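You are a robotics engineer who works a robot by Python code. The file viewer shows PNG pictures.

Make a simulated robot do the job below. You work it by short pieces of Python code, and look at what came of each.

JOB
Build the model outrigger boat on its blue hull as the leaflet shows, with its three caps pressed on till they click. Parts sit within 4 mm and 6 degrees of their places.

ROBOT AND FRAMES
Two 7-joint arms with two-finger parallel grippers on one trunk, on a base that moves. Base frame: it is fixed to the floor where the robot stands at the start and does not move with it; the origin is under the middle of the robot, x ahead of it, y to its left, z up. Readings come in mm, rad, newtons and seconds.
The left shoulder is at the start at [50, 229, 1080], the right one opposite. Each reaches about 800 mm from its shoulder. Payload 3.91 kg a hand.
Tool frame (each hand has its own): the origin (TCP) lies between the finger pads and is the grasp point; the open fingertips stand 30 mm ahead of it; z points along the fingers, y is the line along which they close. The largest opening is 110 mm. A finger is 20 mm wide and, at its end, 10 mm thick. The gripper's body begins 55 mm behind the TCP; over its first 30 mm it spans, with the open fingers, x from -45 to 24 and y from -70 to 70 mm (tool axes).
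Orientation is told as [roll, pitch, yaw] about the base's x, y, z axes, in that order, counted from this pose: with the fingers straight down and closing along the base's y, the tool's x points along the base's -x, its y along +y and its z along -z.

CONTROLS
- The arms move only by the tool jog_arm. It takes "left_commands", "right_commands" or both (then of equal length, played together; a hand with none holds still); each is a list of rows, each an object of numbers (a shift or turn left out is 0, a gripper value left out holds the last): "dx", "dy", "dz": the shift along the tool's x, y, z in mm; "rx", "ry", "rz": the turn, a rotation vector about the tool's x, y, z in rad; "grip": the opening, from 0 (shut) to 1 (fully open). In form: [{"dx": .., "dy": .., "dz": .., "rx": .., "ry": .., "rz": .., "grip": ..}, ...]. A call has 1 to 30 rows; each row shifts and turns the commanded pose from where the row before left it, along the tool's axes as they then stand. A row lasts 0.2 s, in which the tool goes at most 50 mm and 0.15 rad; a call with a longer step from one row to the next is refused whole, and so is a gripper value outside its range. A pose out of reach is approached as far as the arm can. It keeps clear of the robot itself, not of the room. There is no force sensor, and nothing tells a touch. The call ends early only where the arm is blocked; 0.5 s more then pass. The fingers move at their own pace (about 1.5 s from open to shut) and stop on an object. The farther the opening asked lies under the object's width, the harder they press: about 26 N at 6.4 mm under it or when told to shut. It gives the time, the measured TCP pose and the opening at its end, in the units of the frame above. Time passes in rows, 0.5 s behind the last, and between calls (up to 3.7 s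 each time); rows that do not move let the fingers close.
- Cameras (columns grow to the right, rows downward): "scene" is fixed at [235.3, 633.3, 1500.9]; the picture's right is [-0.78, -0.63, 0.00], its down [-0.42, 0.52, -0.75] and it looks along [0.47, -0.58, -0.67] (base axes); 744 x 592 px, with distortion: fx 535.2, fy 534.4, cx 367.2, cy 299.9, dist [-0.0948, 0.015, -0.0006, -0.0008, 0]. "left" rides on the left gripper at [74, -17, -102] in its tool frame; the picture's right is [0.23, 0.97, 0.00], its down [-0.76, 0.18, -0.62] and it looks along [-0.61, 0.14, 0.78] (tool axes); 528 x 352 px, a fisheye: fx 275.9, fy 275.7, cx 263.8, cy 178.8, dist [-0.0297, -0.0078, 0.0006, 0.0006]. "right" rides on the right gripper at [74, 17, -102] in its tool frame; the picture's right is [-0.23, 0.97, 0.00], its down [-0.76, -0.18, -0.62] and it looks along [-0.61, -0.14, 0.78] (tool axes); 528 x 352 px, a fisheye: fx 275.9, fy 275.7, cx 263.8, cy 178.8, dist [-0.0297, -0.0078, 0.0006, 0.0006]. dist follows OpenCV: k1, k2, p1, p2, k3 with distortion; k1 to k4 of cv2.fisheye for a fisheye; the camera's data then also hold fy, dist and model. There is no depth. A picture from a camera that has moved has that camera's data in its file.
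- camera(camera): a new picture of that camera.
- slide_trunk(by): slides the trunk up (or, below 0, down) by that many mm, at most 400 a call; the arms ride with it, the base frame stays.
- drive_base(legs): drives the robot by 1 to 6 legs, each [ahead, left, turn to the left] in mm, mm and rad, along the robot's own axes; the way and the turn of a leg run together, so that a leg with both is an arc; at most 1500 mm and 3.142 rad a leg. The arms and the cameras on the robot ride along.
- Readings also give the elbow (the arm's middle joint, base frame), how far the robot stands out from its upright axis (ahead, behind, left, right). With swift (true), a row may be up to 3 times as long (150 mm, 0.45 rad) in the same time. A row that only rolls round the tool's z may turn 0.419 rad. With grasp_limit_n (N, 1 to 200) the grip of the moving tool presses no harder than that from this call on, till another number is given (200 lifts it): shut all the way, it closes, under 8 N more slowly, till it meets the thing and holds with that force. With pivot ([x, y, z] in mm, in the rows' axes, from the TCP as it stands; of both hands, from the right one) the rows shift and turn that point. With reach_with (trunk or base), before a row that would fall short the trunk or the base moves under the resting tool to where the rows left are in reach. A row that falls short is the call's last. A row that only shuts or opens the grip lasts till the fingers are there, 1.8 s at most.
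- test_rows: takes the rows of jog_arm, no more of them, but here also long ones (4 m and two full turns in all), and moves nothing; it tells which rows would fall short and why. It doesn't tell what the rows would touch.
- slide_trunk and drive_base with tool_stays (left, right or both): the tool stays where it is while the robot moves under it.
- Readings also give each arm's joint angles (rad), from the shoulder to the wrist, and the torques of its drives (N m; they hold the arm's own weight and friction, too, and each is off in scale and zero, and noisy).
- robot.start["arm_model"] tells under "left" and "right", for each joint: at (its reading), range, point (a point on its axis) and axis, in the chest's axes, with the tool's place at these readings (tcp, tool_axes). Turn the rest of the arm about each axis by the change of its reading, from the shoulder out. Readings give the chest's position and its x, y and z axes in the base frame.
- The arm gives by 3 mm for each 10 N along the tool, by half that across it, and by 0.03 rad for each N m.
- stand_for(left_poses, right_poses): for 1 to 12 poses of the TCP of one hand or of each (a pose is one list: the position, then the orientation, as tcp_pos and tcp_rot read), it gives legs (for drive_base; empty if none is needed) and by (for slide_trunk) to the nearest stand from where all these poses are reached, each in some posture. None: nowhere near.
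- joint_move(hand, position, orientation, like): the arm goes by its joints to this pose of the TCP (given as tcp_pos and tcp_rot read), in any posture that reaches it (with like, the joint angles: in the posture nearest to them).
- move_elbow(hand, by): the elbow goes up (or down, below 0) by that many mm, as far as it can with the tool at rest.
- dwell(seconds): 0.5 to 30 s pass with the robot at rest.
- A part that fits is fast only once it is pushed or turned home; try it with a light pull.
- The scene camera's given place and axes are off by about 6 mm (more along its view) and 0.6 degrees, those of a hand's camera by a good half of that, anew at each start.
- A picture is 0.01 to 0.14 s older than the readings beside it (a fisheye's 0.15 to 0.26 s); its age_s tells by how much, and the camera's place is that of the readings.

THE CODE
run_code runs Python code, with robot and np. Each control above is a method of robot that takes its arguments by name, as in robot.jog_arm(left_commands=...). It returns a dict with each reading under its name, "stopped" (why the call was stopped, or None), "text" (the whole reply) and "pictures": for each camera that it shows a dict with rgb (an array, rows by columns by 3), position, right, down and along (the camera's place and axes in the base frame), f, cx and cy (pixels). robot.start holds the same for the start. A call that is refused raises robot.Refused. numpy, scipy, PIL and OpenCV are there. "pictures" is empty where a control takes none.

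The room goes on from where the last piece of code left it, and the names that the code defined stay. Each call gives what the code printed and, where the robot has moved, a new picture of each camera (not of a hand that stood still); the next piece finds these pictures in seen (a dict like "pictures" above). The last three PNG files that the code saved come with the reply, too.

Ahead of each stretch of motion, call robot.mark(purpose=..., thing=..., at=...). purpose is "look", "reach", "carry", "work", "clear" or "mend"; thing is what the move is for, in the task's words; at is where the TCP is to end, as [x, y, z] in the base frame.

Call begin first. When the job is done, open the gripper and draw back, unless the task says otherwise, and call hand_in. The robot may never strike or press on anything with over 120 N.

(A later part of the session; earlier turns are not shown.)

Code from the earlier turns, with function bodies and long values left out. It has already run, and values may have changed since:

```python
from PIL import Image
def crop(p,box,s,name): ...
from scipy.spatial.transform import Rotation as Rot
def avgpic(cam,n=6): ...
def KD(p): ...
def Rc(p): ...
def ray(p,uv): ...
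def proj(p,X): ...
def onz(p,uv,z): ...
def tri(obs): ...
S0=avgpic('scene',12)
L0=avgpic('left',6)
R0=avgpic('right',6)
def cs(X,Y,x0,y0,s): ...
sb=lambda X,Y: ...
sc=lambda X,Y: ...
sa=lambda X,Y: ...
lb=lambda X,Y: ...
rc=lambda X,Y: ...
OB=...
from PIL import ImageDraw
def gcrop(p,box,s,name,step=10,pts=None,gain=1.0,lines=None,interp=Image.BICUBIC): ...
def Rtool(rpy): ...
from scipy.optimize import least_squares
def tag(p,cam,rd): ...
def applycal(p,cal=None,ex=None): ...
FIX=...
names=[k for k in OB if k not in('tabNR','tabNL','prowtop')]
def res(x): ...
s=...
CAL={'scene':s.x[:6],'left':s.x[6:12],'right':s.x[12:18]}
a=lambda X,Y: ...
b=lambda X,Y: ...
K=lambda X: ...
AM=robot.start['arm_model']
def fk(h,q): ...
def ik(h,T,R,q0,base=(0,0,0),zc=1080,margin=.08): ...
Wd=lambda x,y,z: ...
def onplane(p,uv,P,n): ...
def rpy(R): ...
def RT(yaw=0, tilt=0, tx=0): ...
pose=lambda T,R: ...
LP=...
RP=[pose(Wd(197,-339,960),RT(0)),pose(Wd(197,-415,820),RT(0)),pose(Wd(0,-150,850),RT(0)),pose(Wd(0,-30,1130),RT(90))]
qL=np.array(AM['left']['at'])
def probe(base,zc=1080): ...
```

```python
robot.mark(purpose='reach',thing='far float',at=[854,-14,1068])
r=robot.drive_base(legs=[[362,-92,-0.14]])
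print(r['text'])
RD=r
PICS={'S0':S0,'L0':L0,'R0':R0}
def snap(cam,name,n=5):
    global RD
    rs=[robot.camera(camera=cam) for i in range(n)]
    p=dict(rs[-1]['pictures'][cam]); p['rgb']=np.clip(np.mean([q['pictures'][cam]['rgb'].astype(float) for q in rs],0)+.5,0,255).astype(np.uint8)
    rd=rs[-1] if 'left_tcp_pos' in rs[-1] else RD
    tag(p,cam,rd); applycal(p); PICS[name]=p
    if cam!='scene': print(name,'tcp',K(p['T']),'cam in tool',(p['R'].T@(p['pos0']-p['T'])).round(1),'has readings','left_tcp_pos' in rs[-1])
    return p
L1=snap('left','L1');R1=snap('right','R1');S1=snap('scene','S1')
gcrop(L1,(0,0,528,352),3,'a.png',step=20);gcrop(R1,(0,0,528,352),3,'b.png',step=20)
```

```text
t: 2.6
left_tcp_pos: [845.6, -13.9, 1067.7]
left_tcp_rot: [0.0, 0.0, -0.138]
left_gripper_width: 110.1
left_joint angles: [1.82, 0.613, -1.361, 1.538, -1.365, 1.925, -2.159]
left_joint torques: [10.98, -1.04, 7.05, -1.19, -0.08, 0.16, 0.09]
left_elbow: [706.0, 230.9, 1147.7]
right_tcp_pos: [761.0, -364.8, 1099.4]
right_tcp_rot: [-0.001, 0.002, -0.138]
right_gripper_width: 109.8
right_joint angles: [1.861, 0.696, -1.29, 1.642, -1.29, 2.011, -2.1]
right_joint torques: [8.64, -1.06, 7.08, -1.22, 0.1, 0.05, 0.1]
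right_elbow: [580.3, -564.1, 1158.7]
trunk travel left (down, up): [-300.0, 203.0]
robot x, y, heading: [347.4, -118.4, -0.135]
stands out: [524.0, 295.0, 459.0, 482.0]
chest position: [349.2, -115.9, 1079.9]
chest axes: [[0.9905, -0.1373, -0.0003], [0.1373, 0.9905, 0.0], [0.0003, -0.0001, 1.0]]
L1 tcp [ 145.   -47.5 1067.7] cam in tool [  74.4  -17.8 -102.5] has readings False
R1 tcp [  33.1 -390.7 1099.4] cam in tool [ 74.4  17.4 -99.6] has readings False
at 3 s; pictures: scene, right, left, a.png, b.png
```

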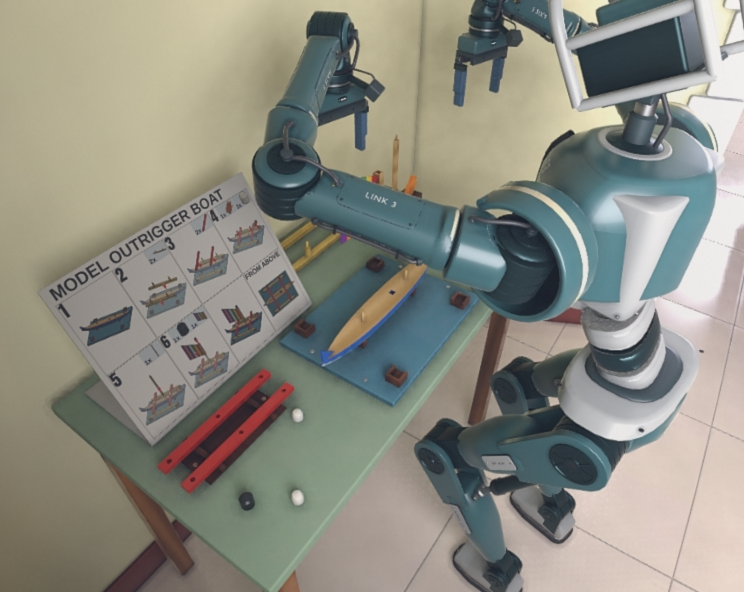

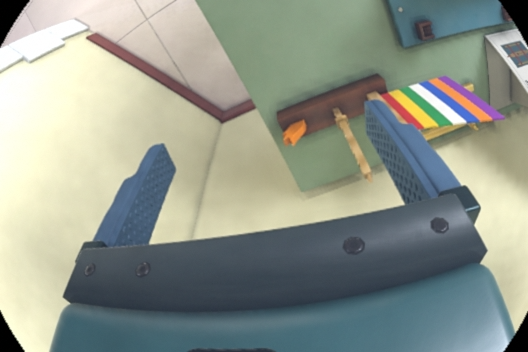

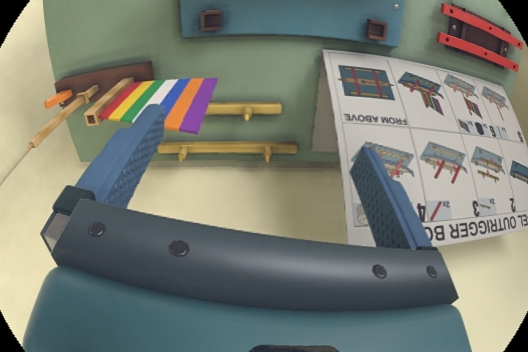

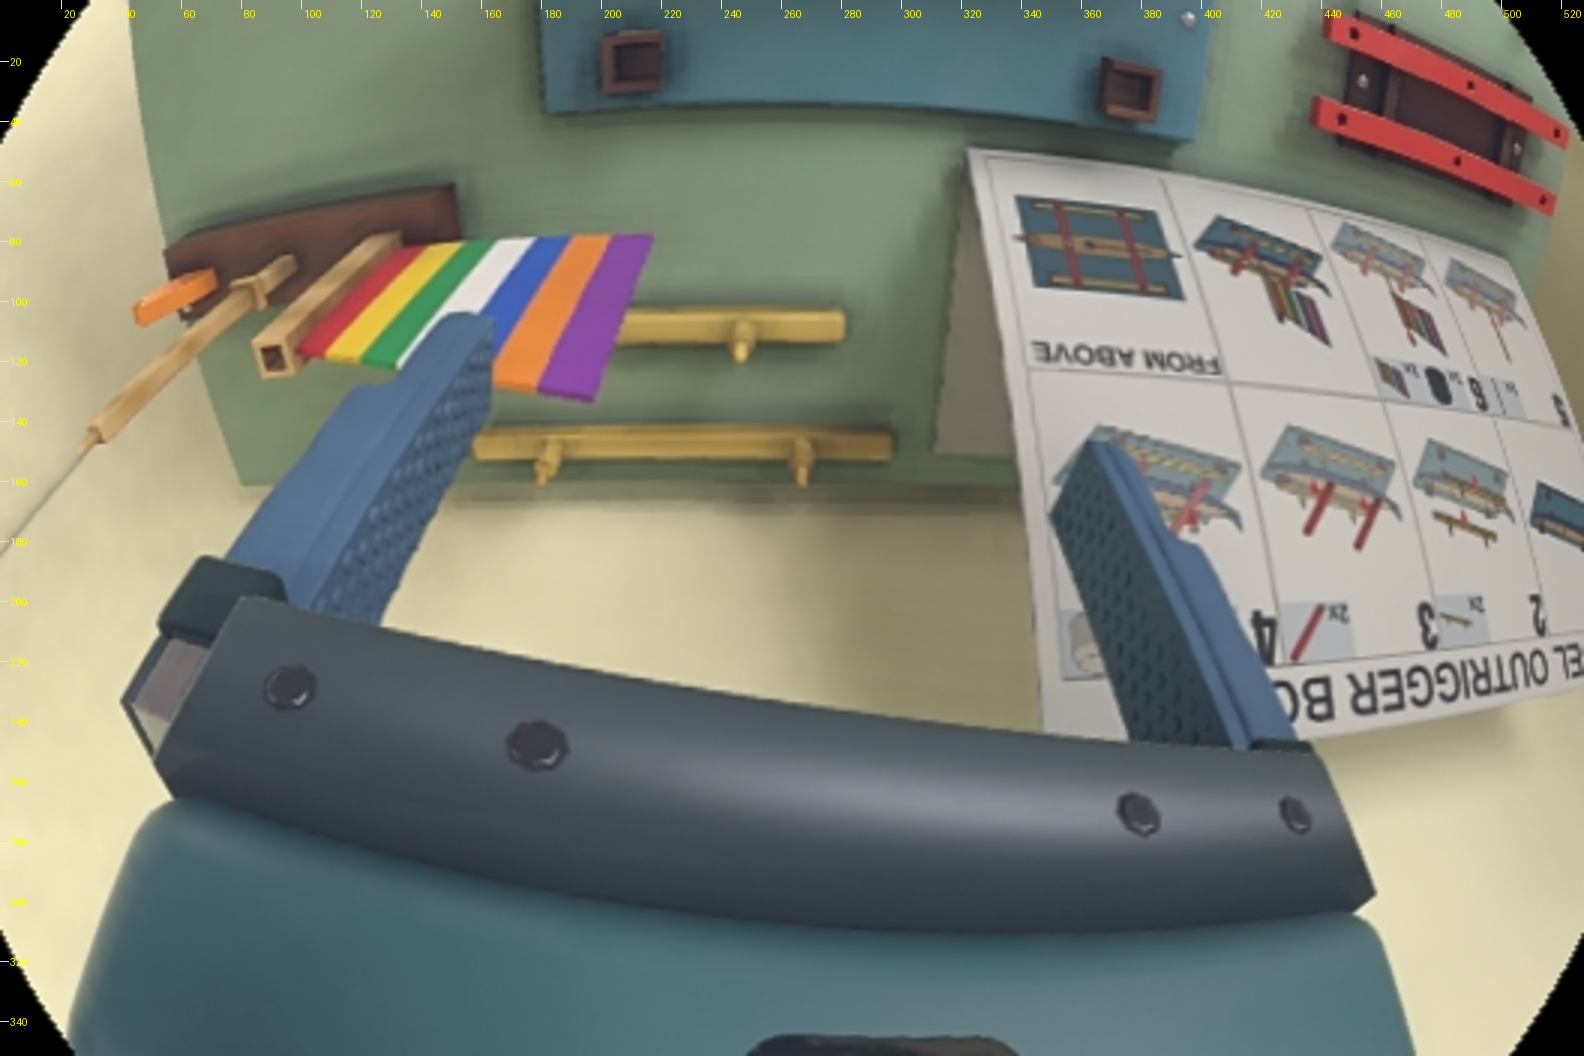

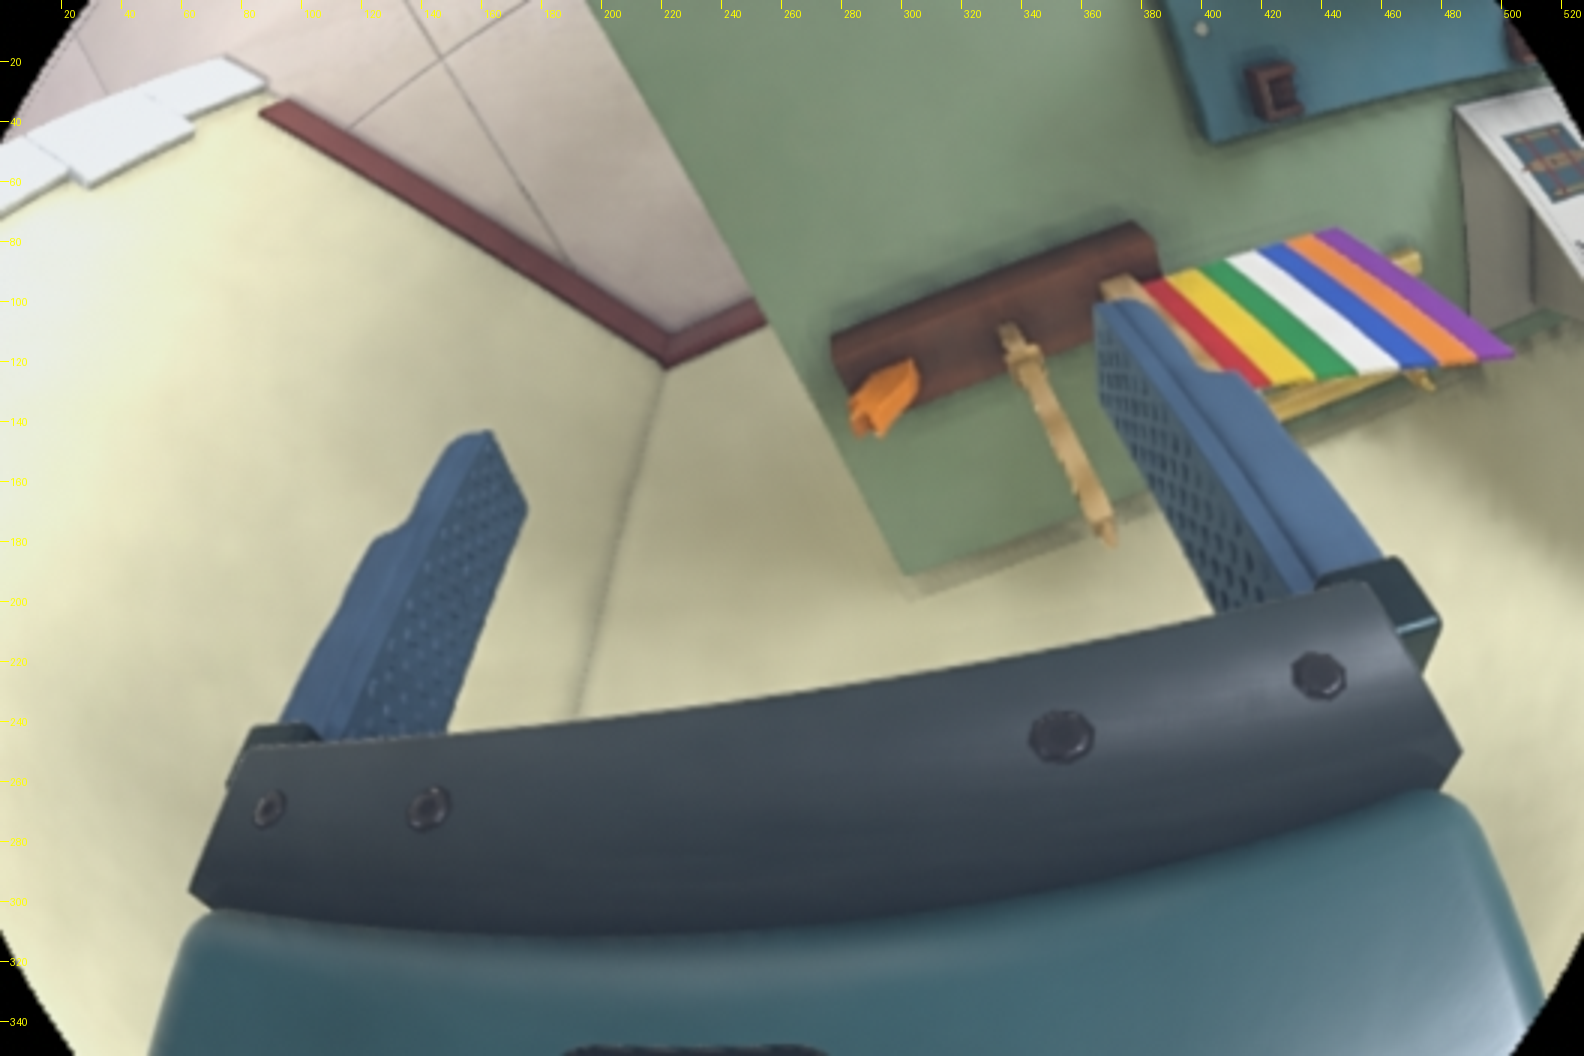

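```python
print(np.linalg.norm(L0['pos0']-R0['pos0']),np.linalg.norm(L1['pos0']-R1['pos0']))
print(L0['R0'].T@(R0['pos0']-L0['pos0']),L1['R0'].T@(R1['pos0']-L1['pos0']))
print(L0['pos0'],L1['pos0'],R0['pos0'],R1['pos0'])
for p in (L0,L1,R0,R1): print((p['R'].T@p['R0']).T.round(4).ravel())
im=gcrop(L1,(330,50,528,200),8,None,step=1000).rotate(180); im.save('a.png')
gcrop(L1,(150,70,310,175),10,'b.png')
gcrop(L1,(20,55,160,160),10,'c.png',gain=1.2)
```

```text
326.925021985164 327.1503782666314
[-307.5604  -65.4128  -89.4858] [-307.4734  -66.1942  -90.0323]
[ 402.3  151.7 1170.9] [ 769.5  -21.3 1170.2] [ 367.6 -172.1 1199.7] [ 689.9 -337.3 1199.1]
[ 0.2257  0.9742 -0.0017 -0.7627  0.1757 -0.6225 -0.6061  0.1418  0.7826]
[ 0.2267  0.974  -0.0007 -0.7616  0.1768 -0.6235 -0.6071  0.1419  0.7818]
[-0.2284  0.9736  0.0003 -0.76   -0.1781 -0.625  -0.6084 -0.143   0.7806]
[-0.2283  0.9736 -0.002  -0.7602 -0.1796 -0.6244 -0.6082 -0.141   0.7811]
at 3 s; pictures: a.png, b.png, c.png
```

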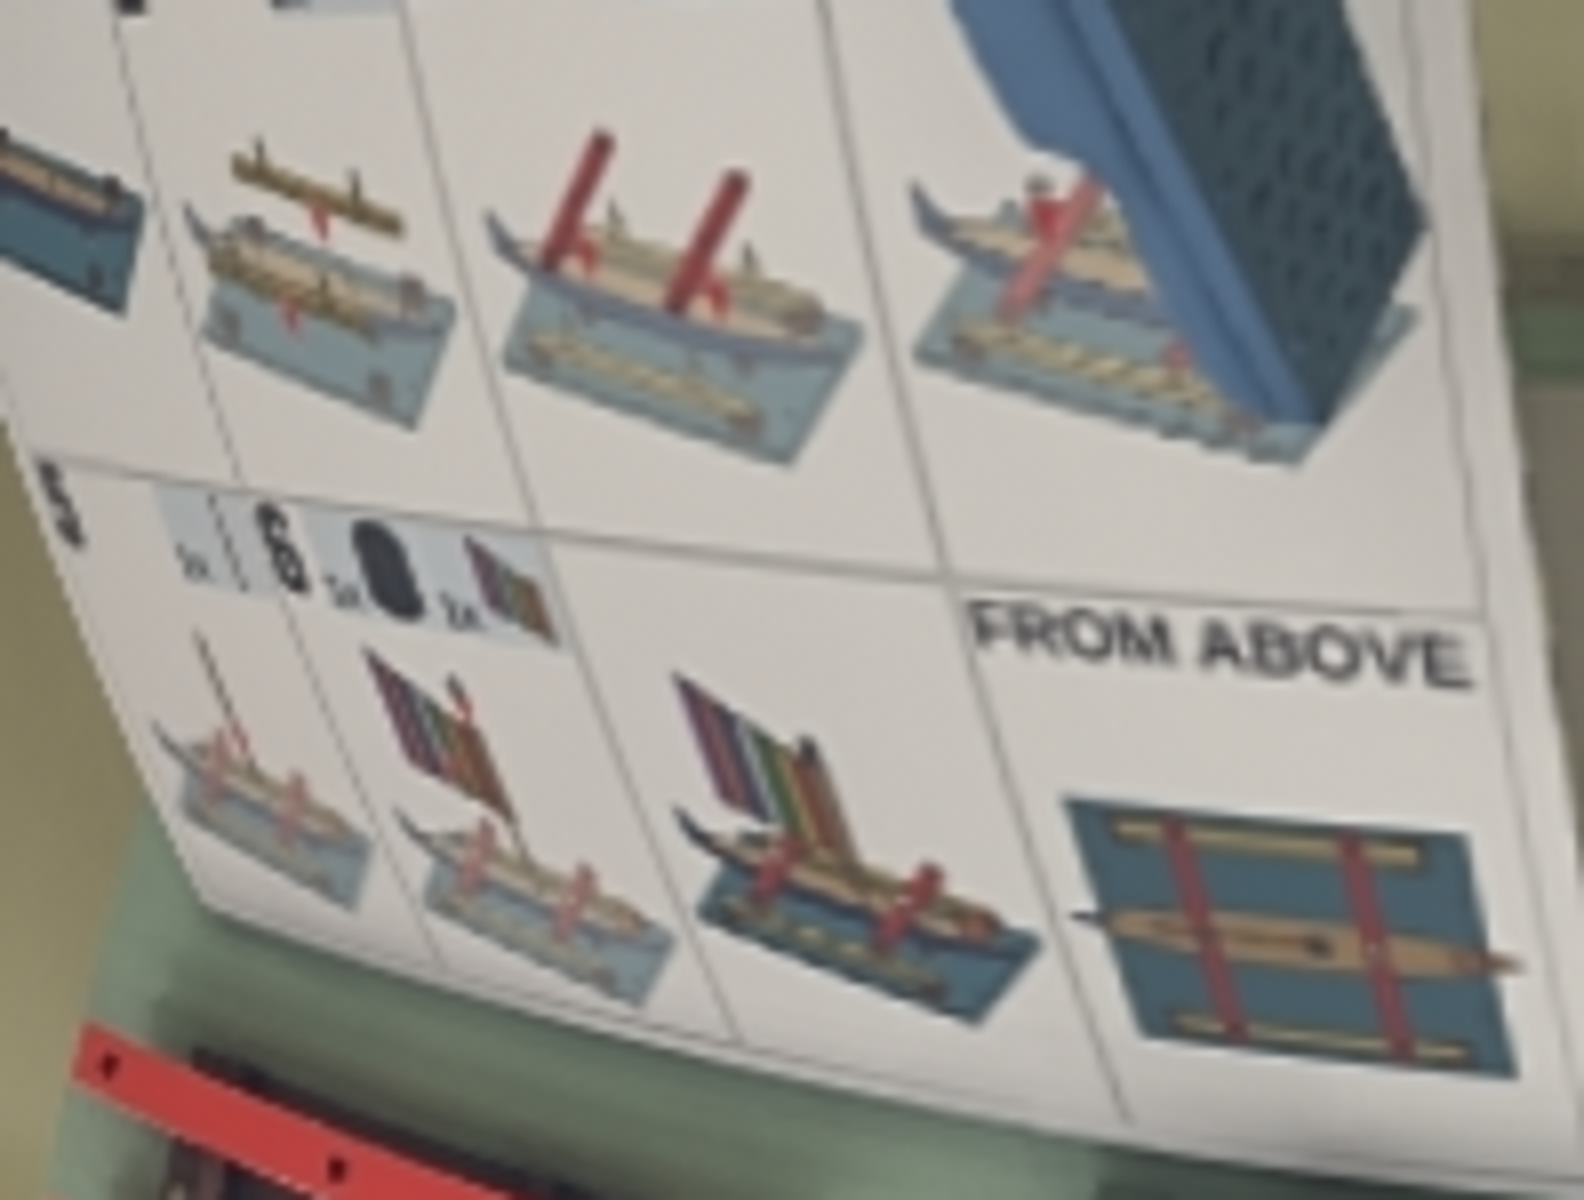

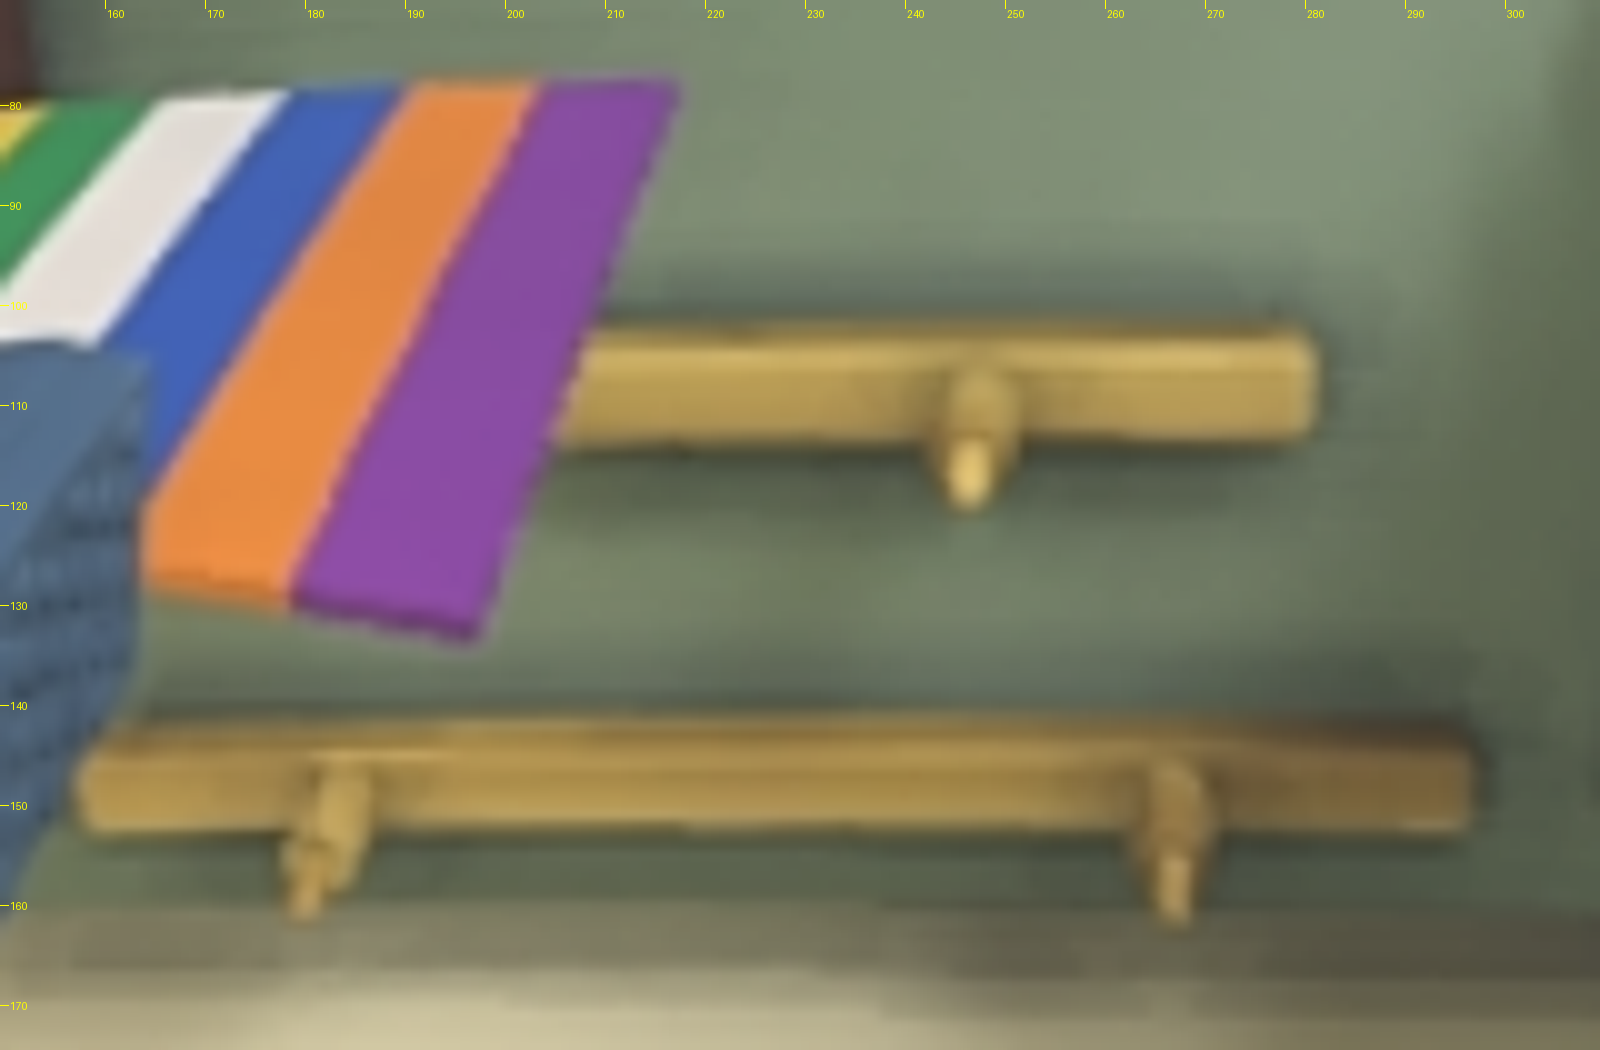

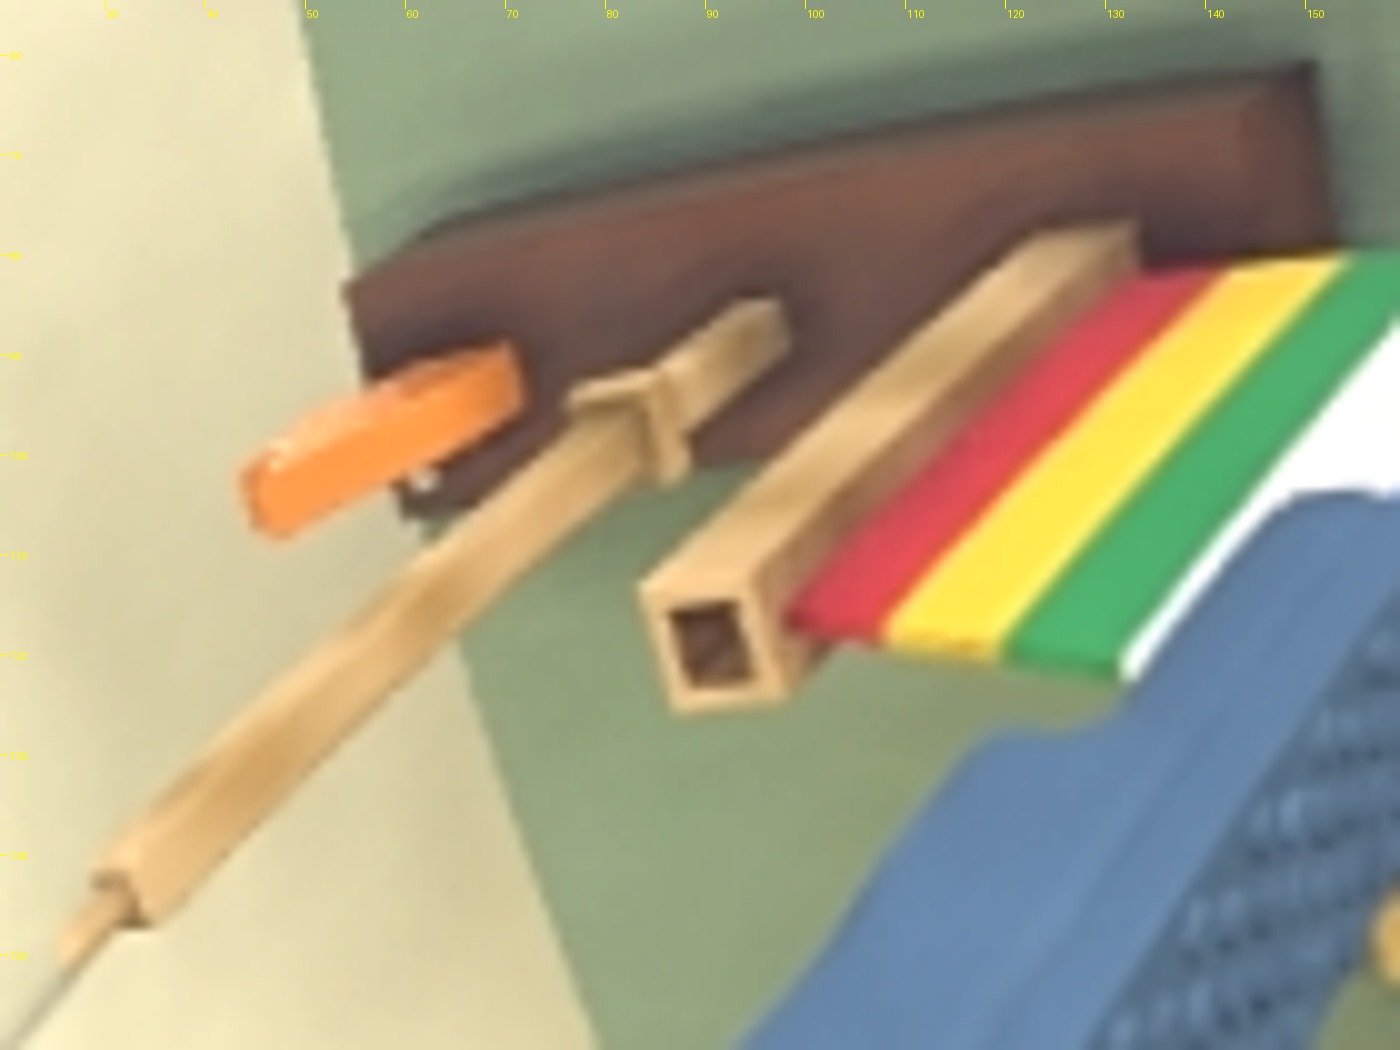

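```python
def blob(p,uv,rad=3.5,sign=1,ch=None):
    g=p['rgb'].astype(float); g=g.mean(2) if ch is None else g@np.array(ch,float)
    uv=np.array(uv,float)
    for it in range(5):
        u0,v0=np.round(uv).astype(int); n=int(rad+3)
        V,U=np.mgrid[max(v0-n,0):min(v0+n+1,g.shape[0]),max(u0-n,0):min(u0+n+1,g.shape[1])]; d=np.hypot(U-uv[0],V-uv[1]); w=sign*g[V,U]
        bg=np.median(w[(d>rad)&(d<rad+1.5)]); pk=w[d<rad].max(); ww=np.clip((w-bg)/(pk-bg)-.25,0,.45)*(d<rad)
        uv=np.array([(U*ww).sum(),(V*ww).sum()])/ww.sum()
    return uv
def tiles(items,name,h=12,s=10,cols=6,gain=1.3):
    n=len(items); rows=(n+cols-1)//cols; W=2*h*s; M=Image.new('RGB',(cols*(W+4),rows*(W+4)))
    for i,(lab,p,uv) in enumerate(items):
        uv=np.array(uv).reshape(-1,2); u,v=np.round(uv[0]).astype(int)
        im=gcrop(p,(u-h,v-h,u+h,v+h),s,None,step=5,pts=uv,gain=gain); ImageDraw.Draw(im).text((30,W-14),lab,fill=(255,255,255))
        M.paste(im,((i%cols)*(W+4),(i//cols)*(W+4)))
    M.save(name)
LM={k:X for k,X in zip(names,s.x[18:].reshape(-1,3))}
LM['b1h3']=2*LM['b1h2']-LM['b1h1'];LM['b2h3']=2*LM['b2h2']-LM['b2h1']
OBS={}
def addobs(k,pn,uv): OBS.setdefault(k,{})[pn]=np.array(uv,float)
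it=[]
vis={'S0':'scrA scrB scrC b1h1 b1h2 b1h3 b2h1 b2h2 b2h3','S1':'scrD','L0':'scrA scrB scrD bowhole b1h1 b1h2 b2h1 b2h2','R0':'scrA scrC scrD bowhole b1h1 b1h2 b2h2','L1':'scrB b1h1 b1h2 b1h3 b2h1 b2h2 b2h3','R1':'scrC'}
for pn,ks in vis.items():
    for k in ks.split():
        p=PICS[pn]; uv0=proj(p,LM[k]); uv=blob(p,uv0,3.5,1 if k[0]=='s' else -1,(1,0,0)); addobs(k,pn,uv); it.append((pn+k,p,[uv,uv0])); 
tiles(it,'a.png',h=9,cols=9)
gcrop(R1,(270,65,400,190),10,'b.png',gain=1.2)
gcrop(R1,(380,0,520,145),9,'c.png',gain=1.2)
```

```text
at 3 s; pictures: a.png, b.png, c.png
```

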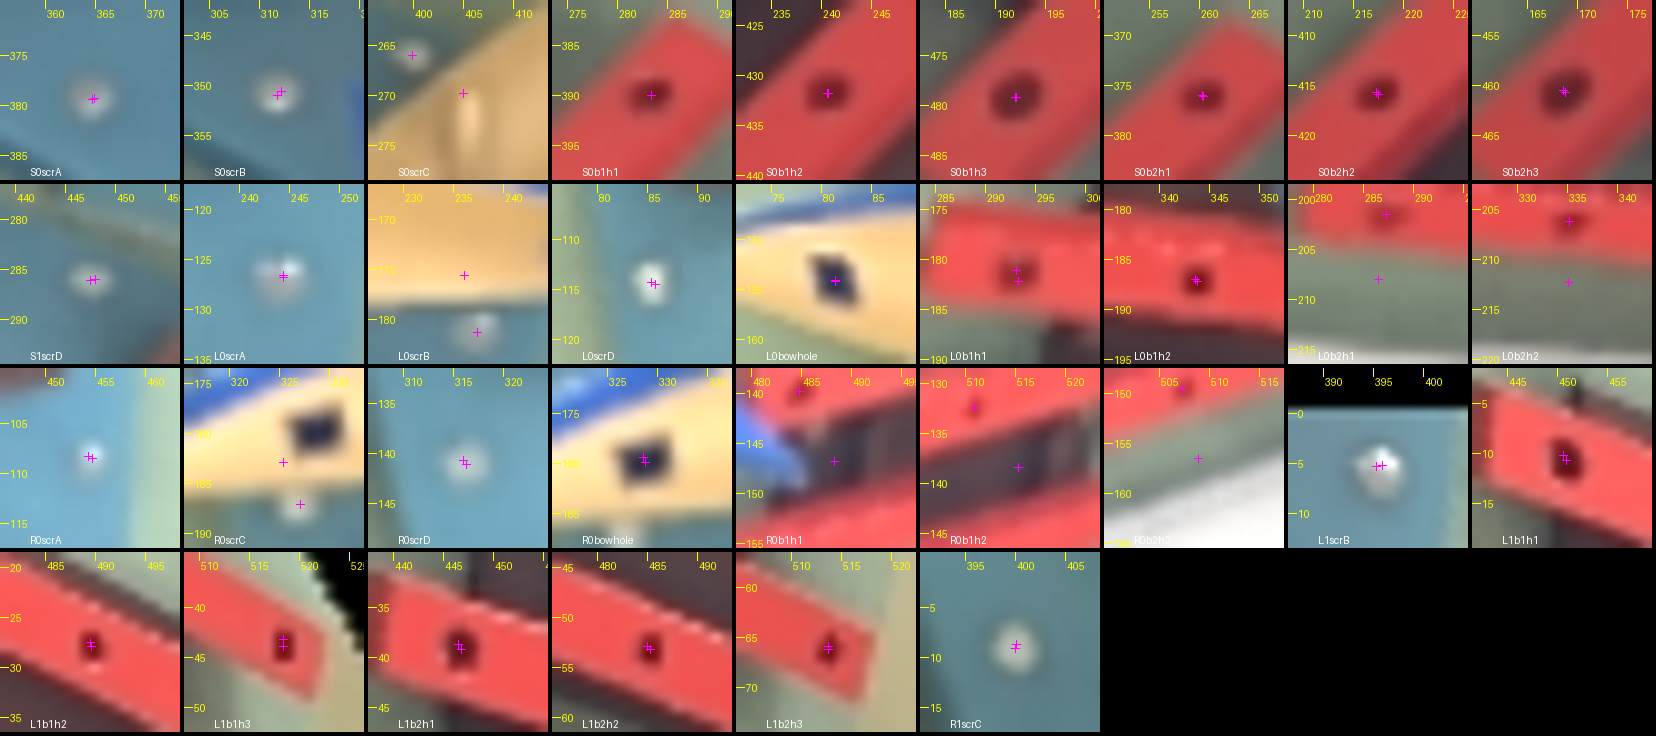

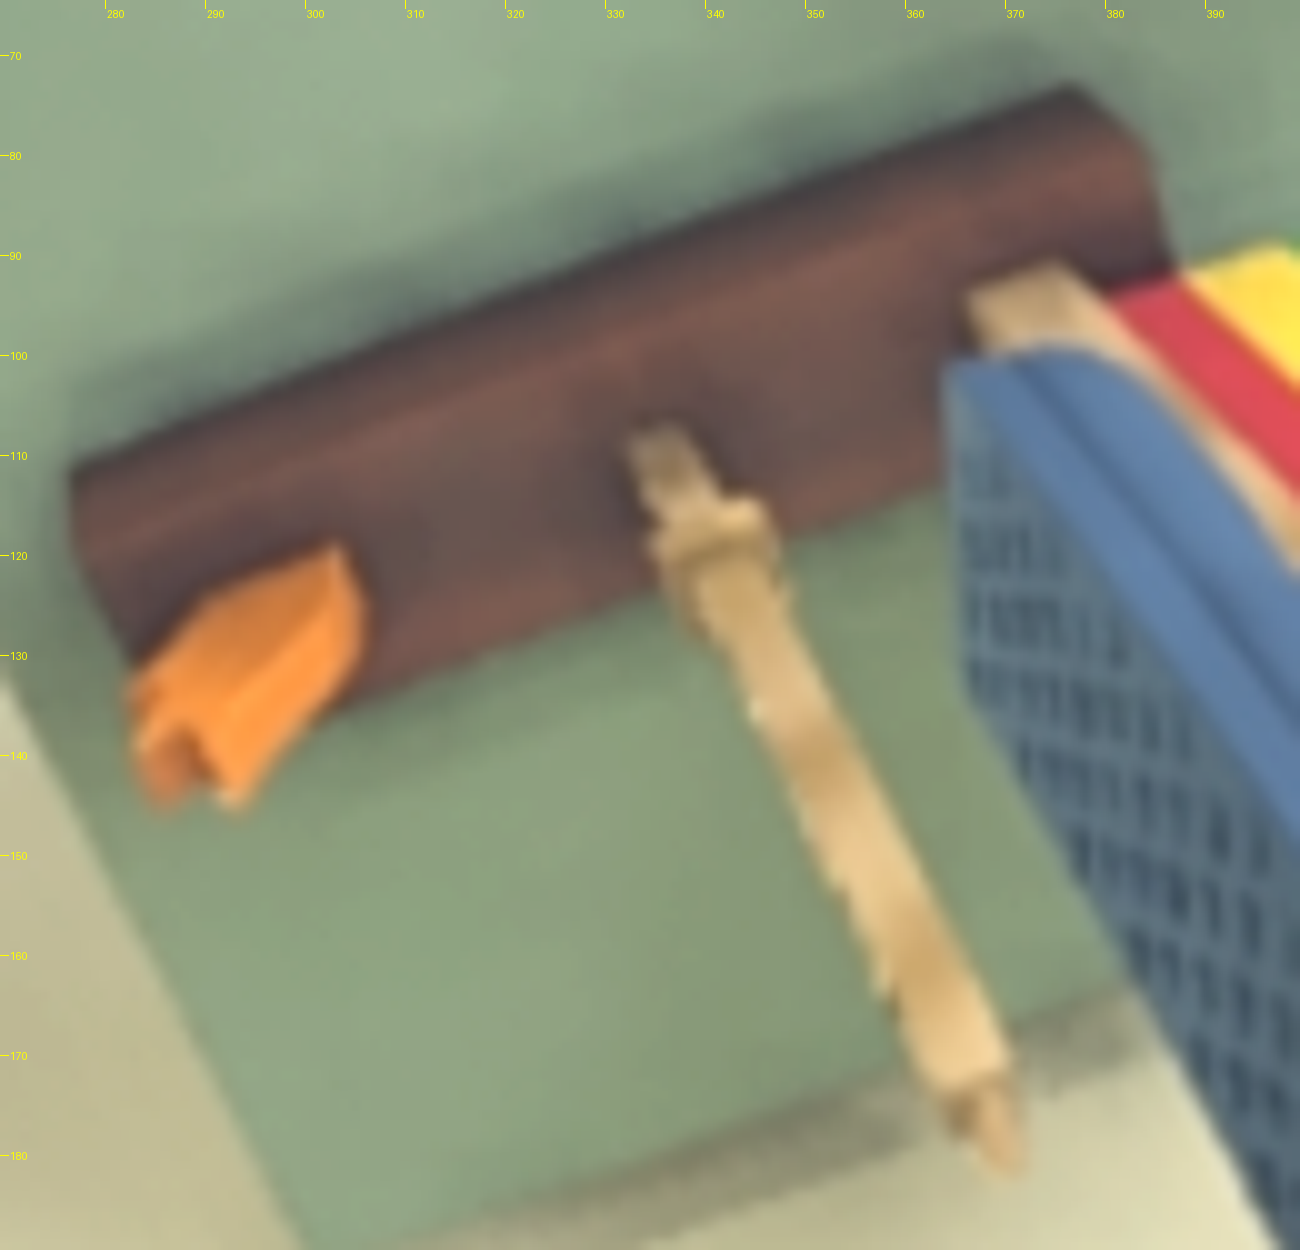

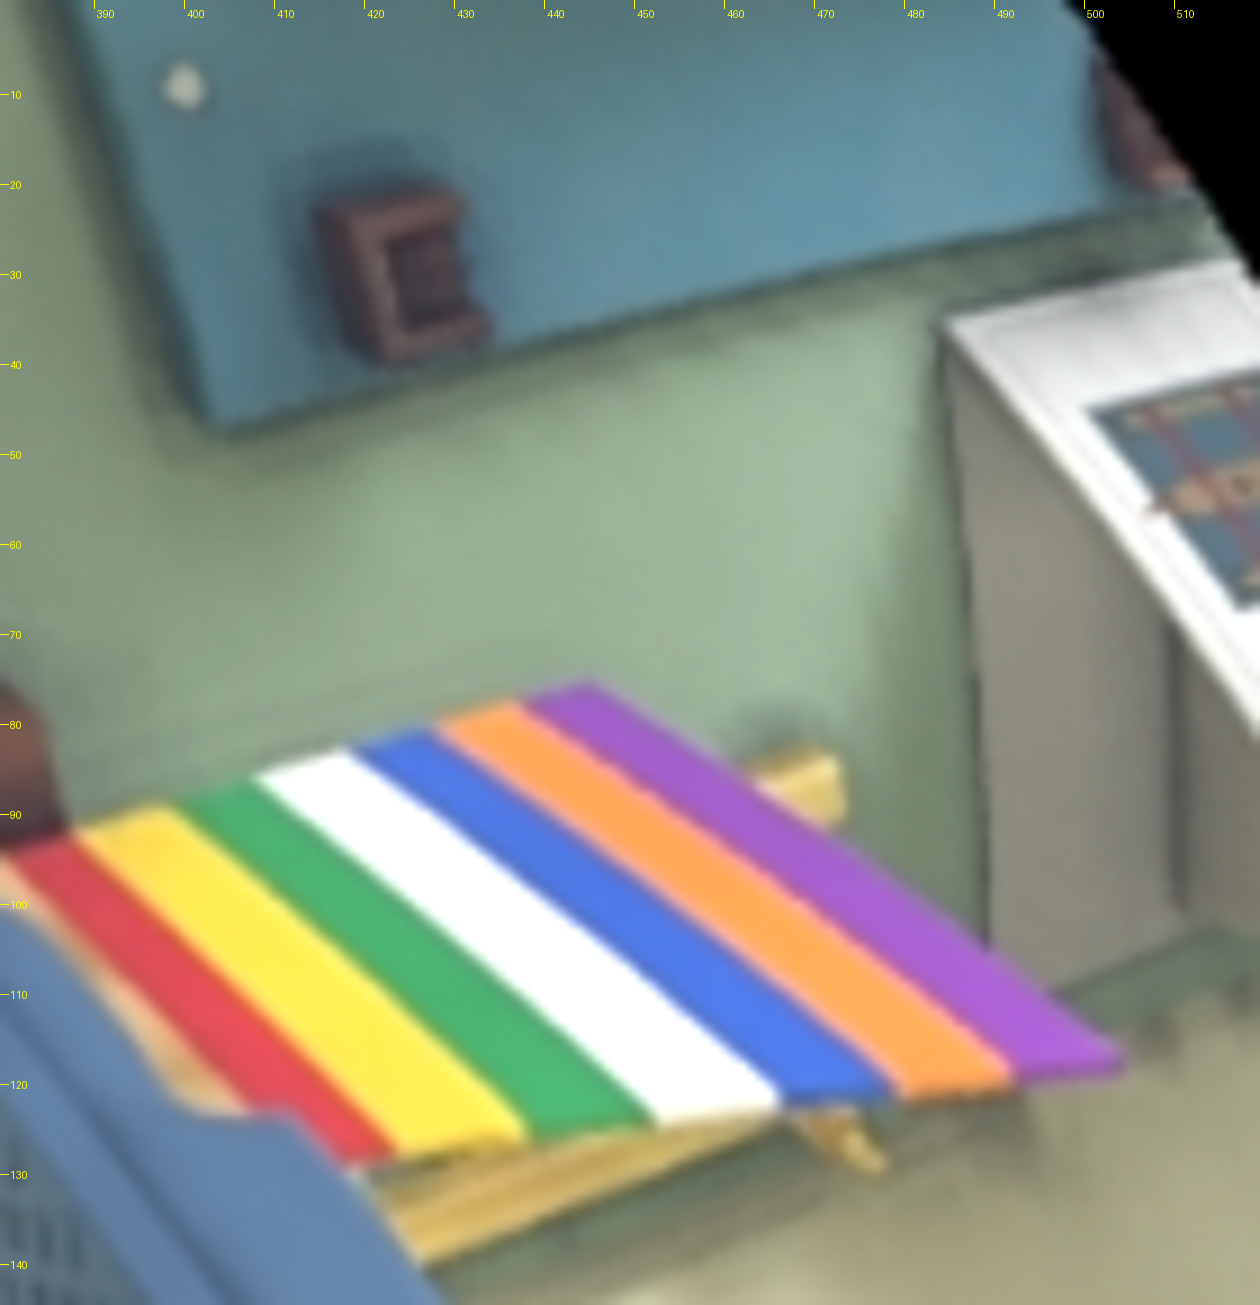

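```python
for k,pn,uv in [('scrC','S0',(399.9,266)),('scrB','L0',(236.7,181.3)),('scrC','R0',(326.9,187.3)),('b2h1','L0',(287.3,201.5)),('b2h2','L0',(335.2,206.3)),('b1h1','L0',(293.2,181.3)),('b1h1','R0',(484.6,139.6)),('b1h2','R0',(511,132.6)),('b2h2','R0',(507.4,149.6)),('scrA','L0',(244,126.8)),('scrB','L1',(395.6,5.8)),('scrA','R0',(454.4,108.7))]: addobs(k,pn,uv)
for k in('cornNL','cornNR','cornFL','cornFR','masttip'):
    for p,uv in OB[k]: addobs(k,[n for n in PICS if PICS[n] is p][0],uv)
lB=lambda X,Y:cs(X,Y,150,70,10); lC=lambda X,Y:cs(X,Y,20,55,10); rB=lambda X,Y:cs(X,Y,270,65,10); rC=lambda X,Y:cs(X,Y,380,0,9)
addobs('masttip','S0',b(463,98));addobs('masttip','L1',lC(65,950));addobs('masttip','R1',rB(1010,1168))
addobs('sailtop','S0',a(672,105));addobs('sailtop','L1',lB(482,635));addobs('sailtop','R1',rC(1124,1062))
addobs('sailbot','S0',a(708,742));addobs('sailbot','L1',lB(681,80));addobs('sailbot','R1',rC(592,682))
addobs('standNL','S0',b(298,1149));addobs('standNL','L1',lC(1316,62));addobs('standNL','R1',rB(1075,84))
addobs('standNR','S0',b(714,795));addobs('standNR','R1',rB(68,470))
addobs('slvtop','S0',b(287,471));addobs('slvtop','L1',lC(711,645))
addobs('cornFR','R1',rC(210,432))
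addobs('nfL','S0',a(372,716));addobs('nfL','L1',lB(970,495))
addobs('ffR','S0',a(430,376));addobs('ffR','L1',lB(303,905))
addobs('ffL','R1',rC(880,1165));addobs('ffL','L1',lB(1175,912))
GROUPS=[['scrA','scrB','scrC','scrD'],['cornNL','cornNR','cornFL','cornFR'],['b1h1','b1h2','b2h1','b2h2','b1h3','b2h3'],['nfL','ffR','ffL'],['standNL','standNR']]
TS=PICS['L1']
def BA(verbose=True):
    global CAL
    ks=[k for k in OBS if len(OBS[k])>1]; pns=sorted({pn for k in ks for pn in OBS[k]}); hp=[pn for pn in pns if PICS[pn]['cam']!='scene']
    X0=np.array([tri([(PICS[pn],uv) for pn,uv in OBS[k].items()])[0] for k in ks])
    byp={pn:([i for i,k in enumerate(ks) if pn in OBS[k]],np.array([OBS[k][pn] for k in ks if pn in OBS[k]])) for pn in pns}
    n0=18+6*len(hp)
    def res(x):
        cal={'scene':x[:6],'left':x[6:12],'right':x[12:18]}; ex=x[18:n0].reshape(-1,6); X=x[n0:].reshape(-1,3); r=[]
        for pn in pns:
            p=applycal(PICS[pn],cal,ex[hp.index(pn)] if pn in hp else None); r.append(((proj(p,X[byp[pn][0]])-byp[pn][1])/.4).ravel())
        for p,P,uv in FIX: r.append((proj(p,P)-uv)/1.)
        r.append(x[:18]/np.r_[5,5,6,.008,.008,.008,np.tile([2.5,2.5,2.5,.005,.005,.005],2)]); r.append((ex/[.2,.2,.2,.0005,.0005,.0005]).ravel())
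        for g in GROUPS:
            z=np.array([X[ks.index(k)][2] for k in g if k in ks]); r.append((z-z.mean())/.3)
        return np.concatenate(r)
    x0=np.r_[CAL['scene'],CAL['left'],CAL['right'],np.zeros(6*len(hp)),X0.ravel()]
    s=least_squares(res,x0,loss='soft_l1',x_scale=np.r_[np.tile([1,1,1,.002,.002,.002],3+len(hp)),np.ones(X0.size)],max_nfev=40)
    CAL={'scene':s.x[:6],'left':s.x[6:12],'right':s.x[12:18]}
    for p in PICS.values(): applycal(p)
    res(s.x); print(CAL); sd=np.sqrt(np.diag(np.linalg.inv(s.jac.T@s.jac))); print('sd',sd[:18])
    for k,X in zip(ks,s.x[n0:].reshape(-1,3)):
        LM[k]=X
        if verbose: print(k,K(X),' '.join(f"{pn}:{np.round(proj(PICS[pn],X)-uv,1)}" for pn,uv in OBS[k].items()))
BA()
print('leaf top corner',K(tri([(S0,sa(848,48)[1]),(L1,np.array([348,252]))])[0]))
for z in(754,757): print('far ends',K(onz(L1,lB(78,790),z)),K(onz(L1,lB(1472,790),z)),'near end',K(onz(L1,lB(1317,395),z)))
it=[('FR',L1,(210,20)),('FL',L1,(376,29)),('NL',L0,(227,104)),('NR',R0,(329,120)),('NL',S0,(396,376)),('NR',S1,(459,301)),('FL',S0,(304,328)),('FR',R1,(423,30))]
tiles(it,'a.png',h=16,s=12,cols=4,gain=2)
```

```text
{'scene': array([-6.7285,  8.343 , -2.0957, -0.0043,  0.0001, -0.0015]), 'left': array([ 0.9465,  0.0411,  1.7045, -0.0038,  0.0022, -0.0005]), 'right': array([-0.3382,  2.7492,  3.0737, -0.0001, -0.002 ,  0.0004])}
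sd [1.9794 2.1146 2.6913 0.0028 0.0026 0.0024 1.6773 1.4235 1.6982 0.0024 0.0021 0.0015 1.752  1.7928 1.9297 0.0027 0.0028 0.002 ]
scrA [-60.4 154.9 754. ] S0:[ 0.1 -0.2] L0:[0.2 0.2] R0:[-0.2 -0.2]
scrB [ 60.2 154.8 754. ] S0:[ 0.2 -0.3] L0:[0.7 0.1] L1:[-0.1  0. ]
scrC [  61.1 -155.5  754.1] S0:[-0.1  0. ] R0:[ 0.1 -0. ] R1:[-0.2  0. ]
b1h1 [ 38.1 260.4 761.4] S0:[-0.  0.] L0:[-0.1 -0. ] R0:[0.3 0.2] L1:[-0.  -0.1]
b1h2 [ 38.1 365.7 761.5] S0:[-0.1  0.1] L0:[-0.3  0. ] R0:[-0.1 -0.3] L1:[0.1 0. ]
b1h3 [ 38.3 471.  761.4] S0:[-0.1 -0. ] L1:[ 0.  -0.1]
b2h1 [ 92.3 260.3 761.4] S0:[-0.1 -0. ] L0:[0.  0.1] L1:[-0.1 -0.1]
b2h2 [ 92.1 365.5 761.5] S0:[-0. -0.] L0:[ 0. -0.] R0:[-0.1 -0.2] L1:[-0.1  0. ]
b2h3 [ 92.1 470.6 761.4] S0:[ 0.1 -0. ] L1:[0.2 0.1]
scrD [ -59.4 -155.9  754.1] S1:[ 0.1 -0.1] L0:[0.4 0.2] R0:[-0.2 -0.1]
bowhole [  -0.  -150.6  802.8] L0:[-0.   0.1] R0:[-0.  -0.1]
cornNL [-128.4  168.6  750.2] S0:[0.2 0.6] L0:[-0.2  0.1] R0:[0.2 0.3]
cornNR [-128.9 -169.2  750.1] L0:[-0.2 -0.6] R0:[0.2 0.5]
cornFL [129.3 168.4 750.3] S0:[-0.4  0.4] L0:[-1.  -0.2]
cornFR [ 130.7 -169.9  750.1] S0:[-0.2 -0.5] R0:[-0.2 -0. ] R1:[ 0.1 -0.3]
masttip [ 191.4 -331.3  965.6] S0:[ 0.3 -0. ] L0:[-0.2  0.1] L1:[0.2 0.1] R1:[-0.  -0.1]
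sailtop [ 191.7 -106.7  950.4] S0:[-0.   0.2] L1:[-0.  -0.1] R1:[0.1 0.2]
sailbot [ 190.4 -111.4  788.1] S0:[0.7 0. ] L1:[0.2 0.2] R1:[-0.1 -0. ]
standNL [ 166.9 -231.   739.1] S0:[-0.2  0. ] L1:[ 0.1 -0.3] R1:[-0.2  0.2]
standNR [ 166.5 -430.3  739. ] S0:[ 0.1 -0.4] R1:[ 0.1 -0.1]
slvtop [ 192.2 -259.6  901.5] S0:[-0.3  0. ] L1:[-0.1 -0.1]
nfL [256.  -70.7 792.5] S0:[-0.1 -0. ] L1:[-0.  -0.1]
ffR [ 333.  -187.6  792.6] S0:[0.4 0.4] L1:[0.  0.3]
ffL [333.1 -38.1 792.5] R1:[0.1 0.1] L1:[-0.  -0.1]
leaf top corner [ 300.3   44.6 1004.5]
far ends [ 332.5 -242.8  754. ] [332.7  15.5 754. ] near end [255.9 -15.9 754. ]
far ends [ 330.6 -241.4  757. ] [330.8  15.1 757. ] near end [254.6 -16.2 757. ]
at 3 s; pictures: a.png
```

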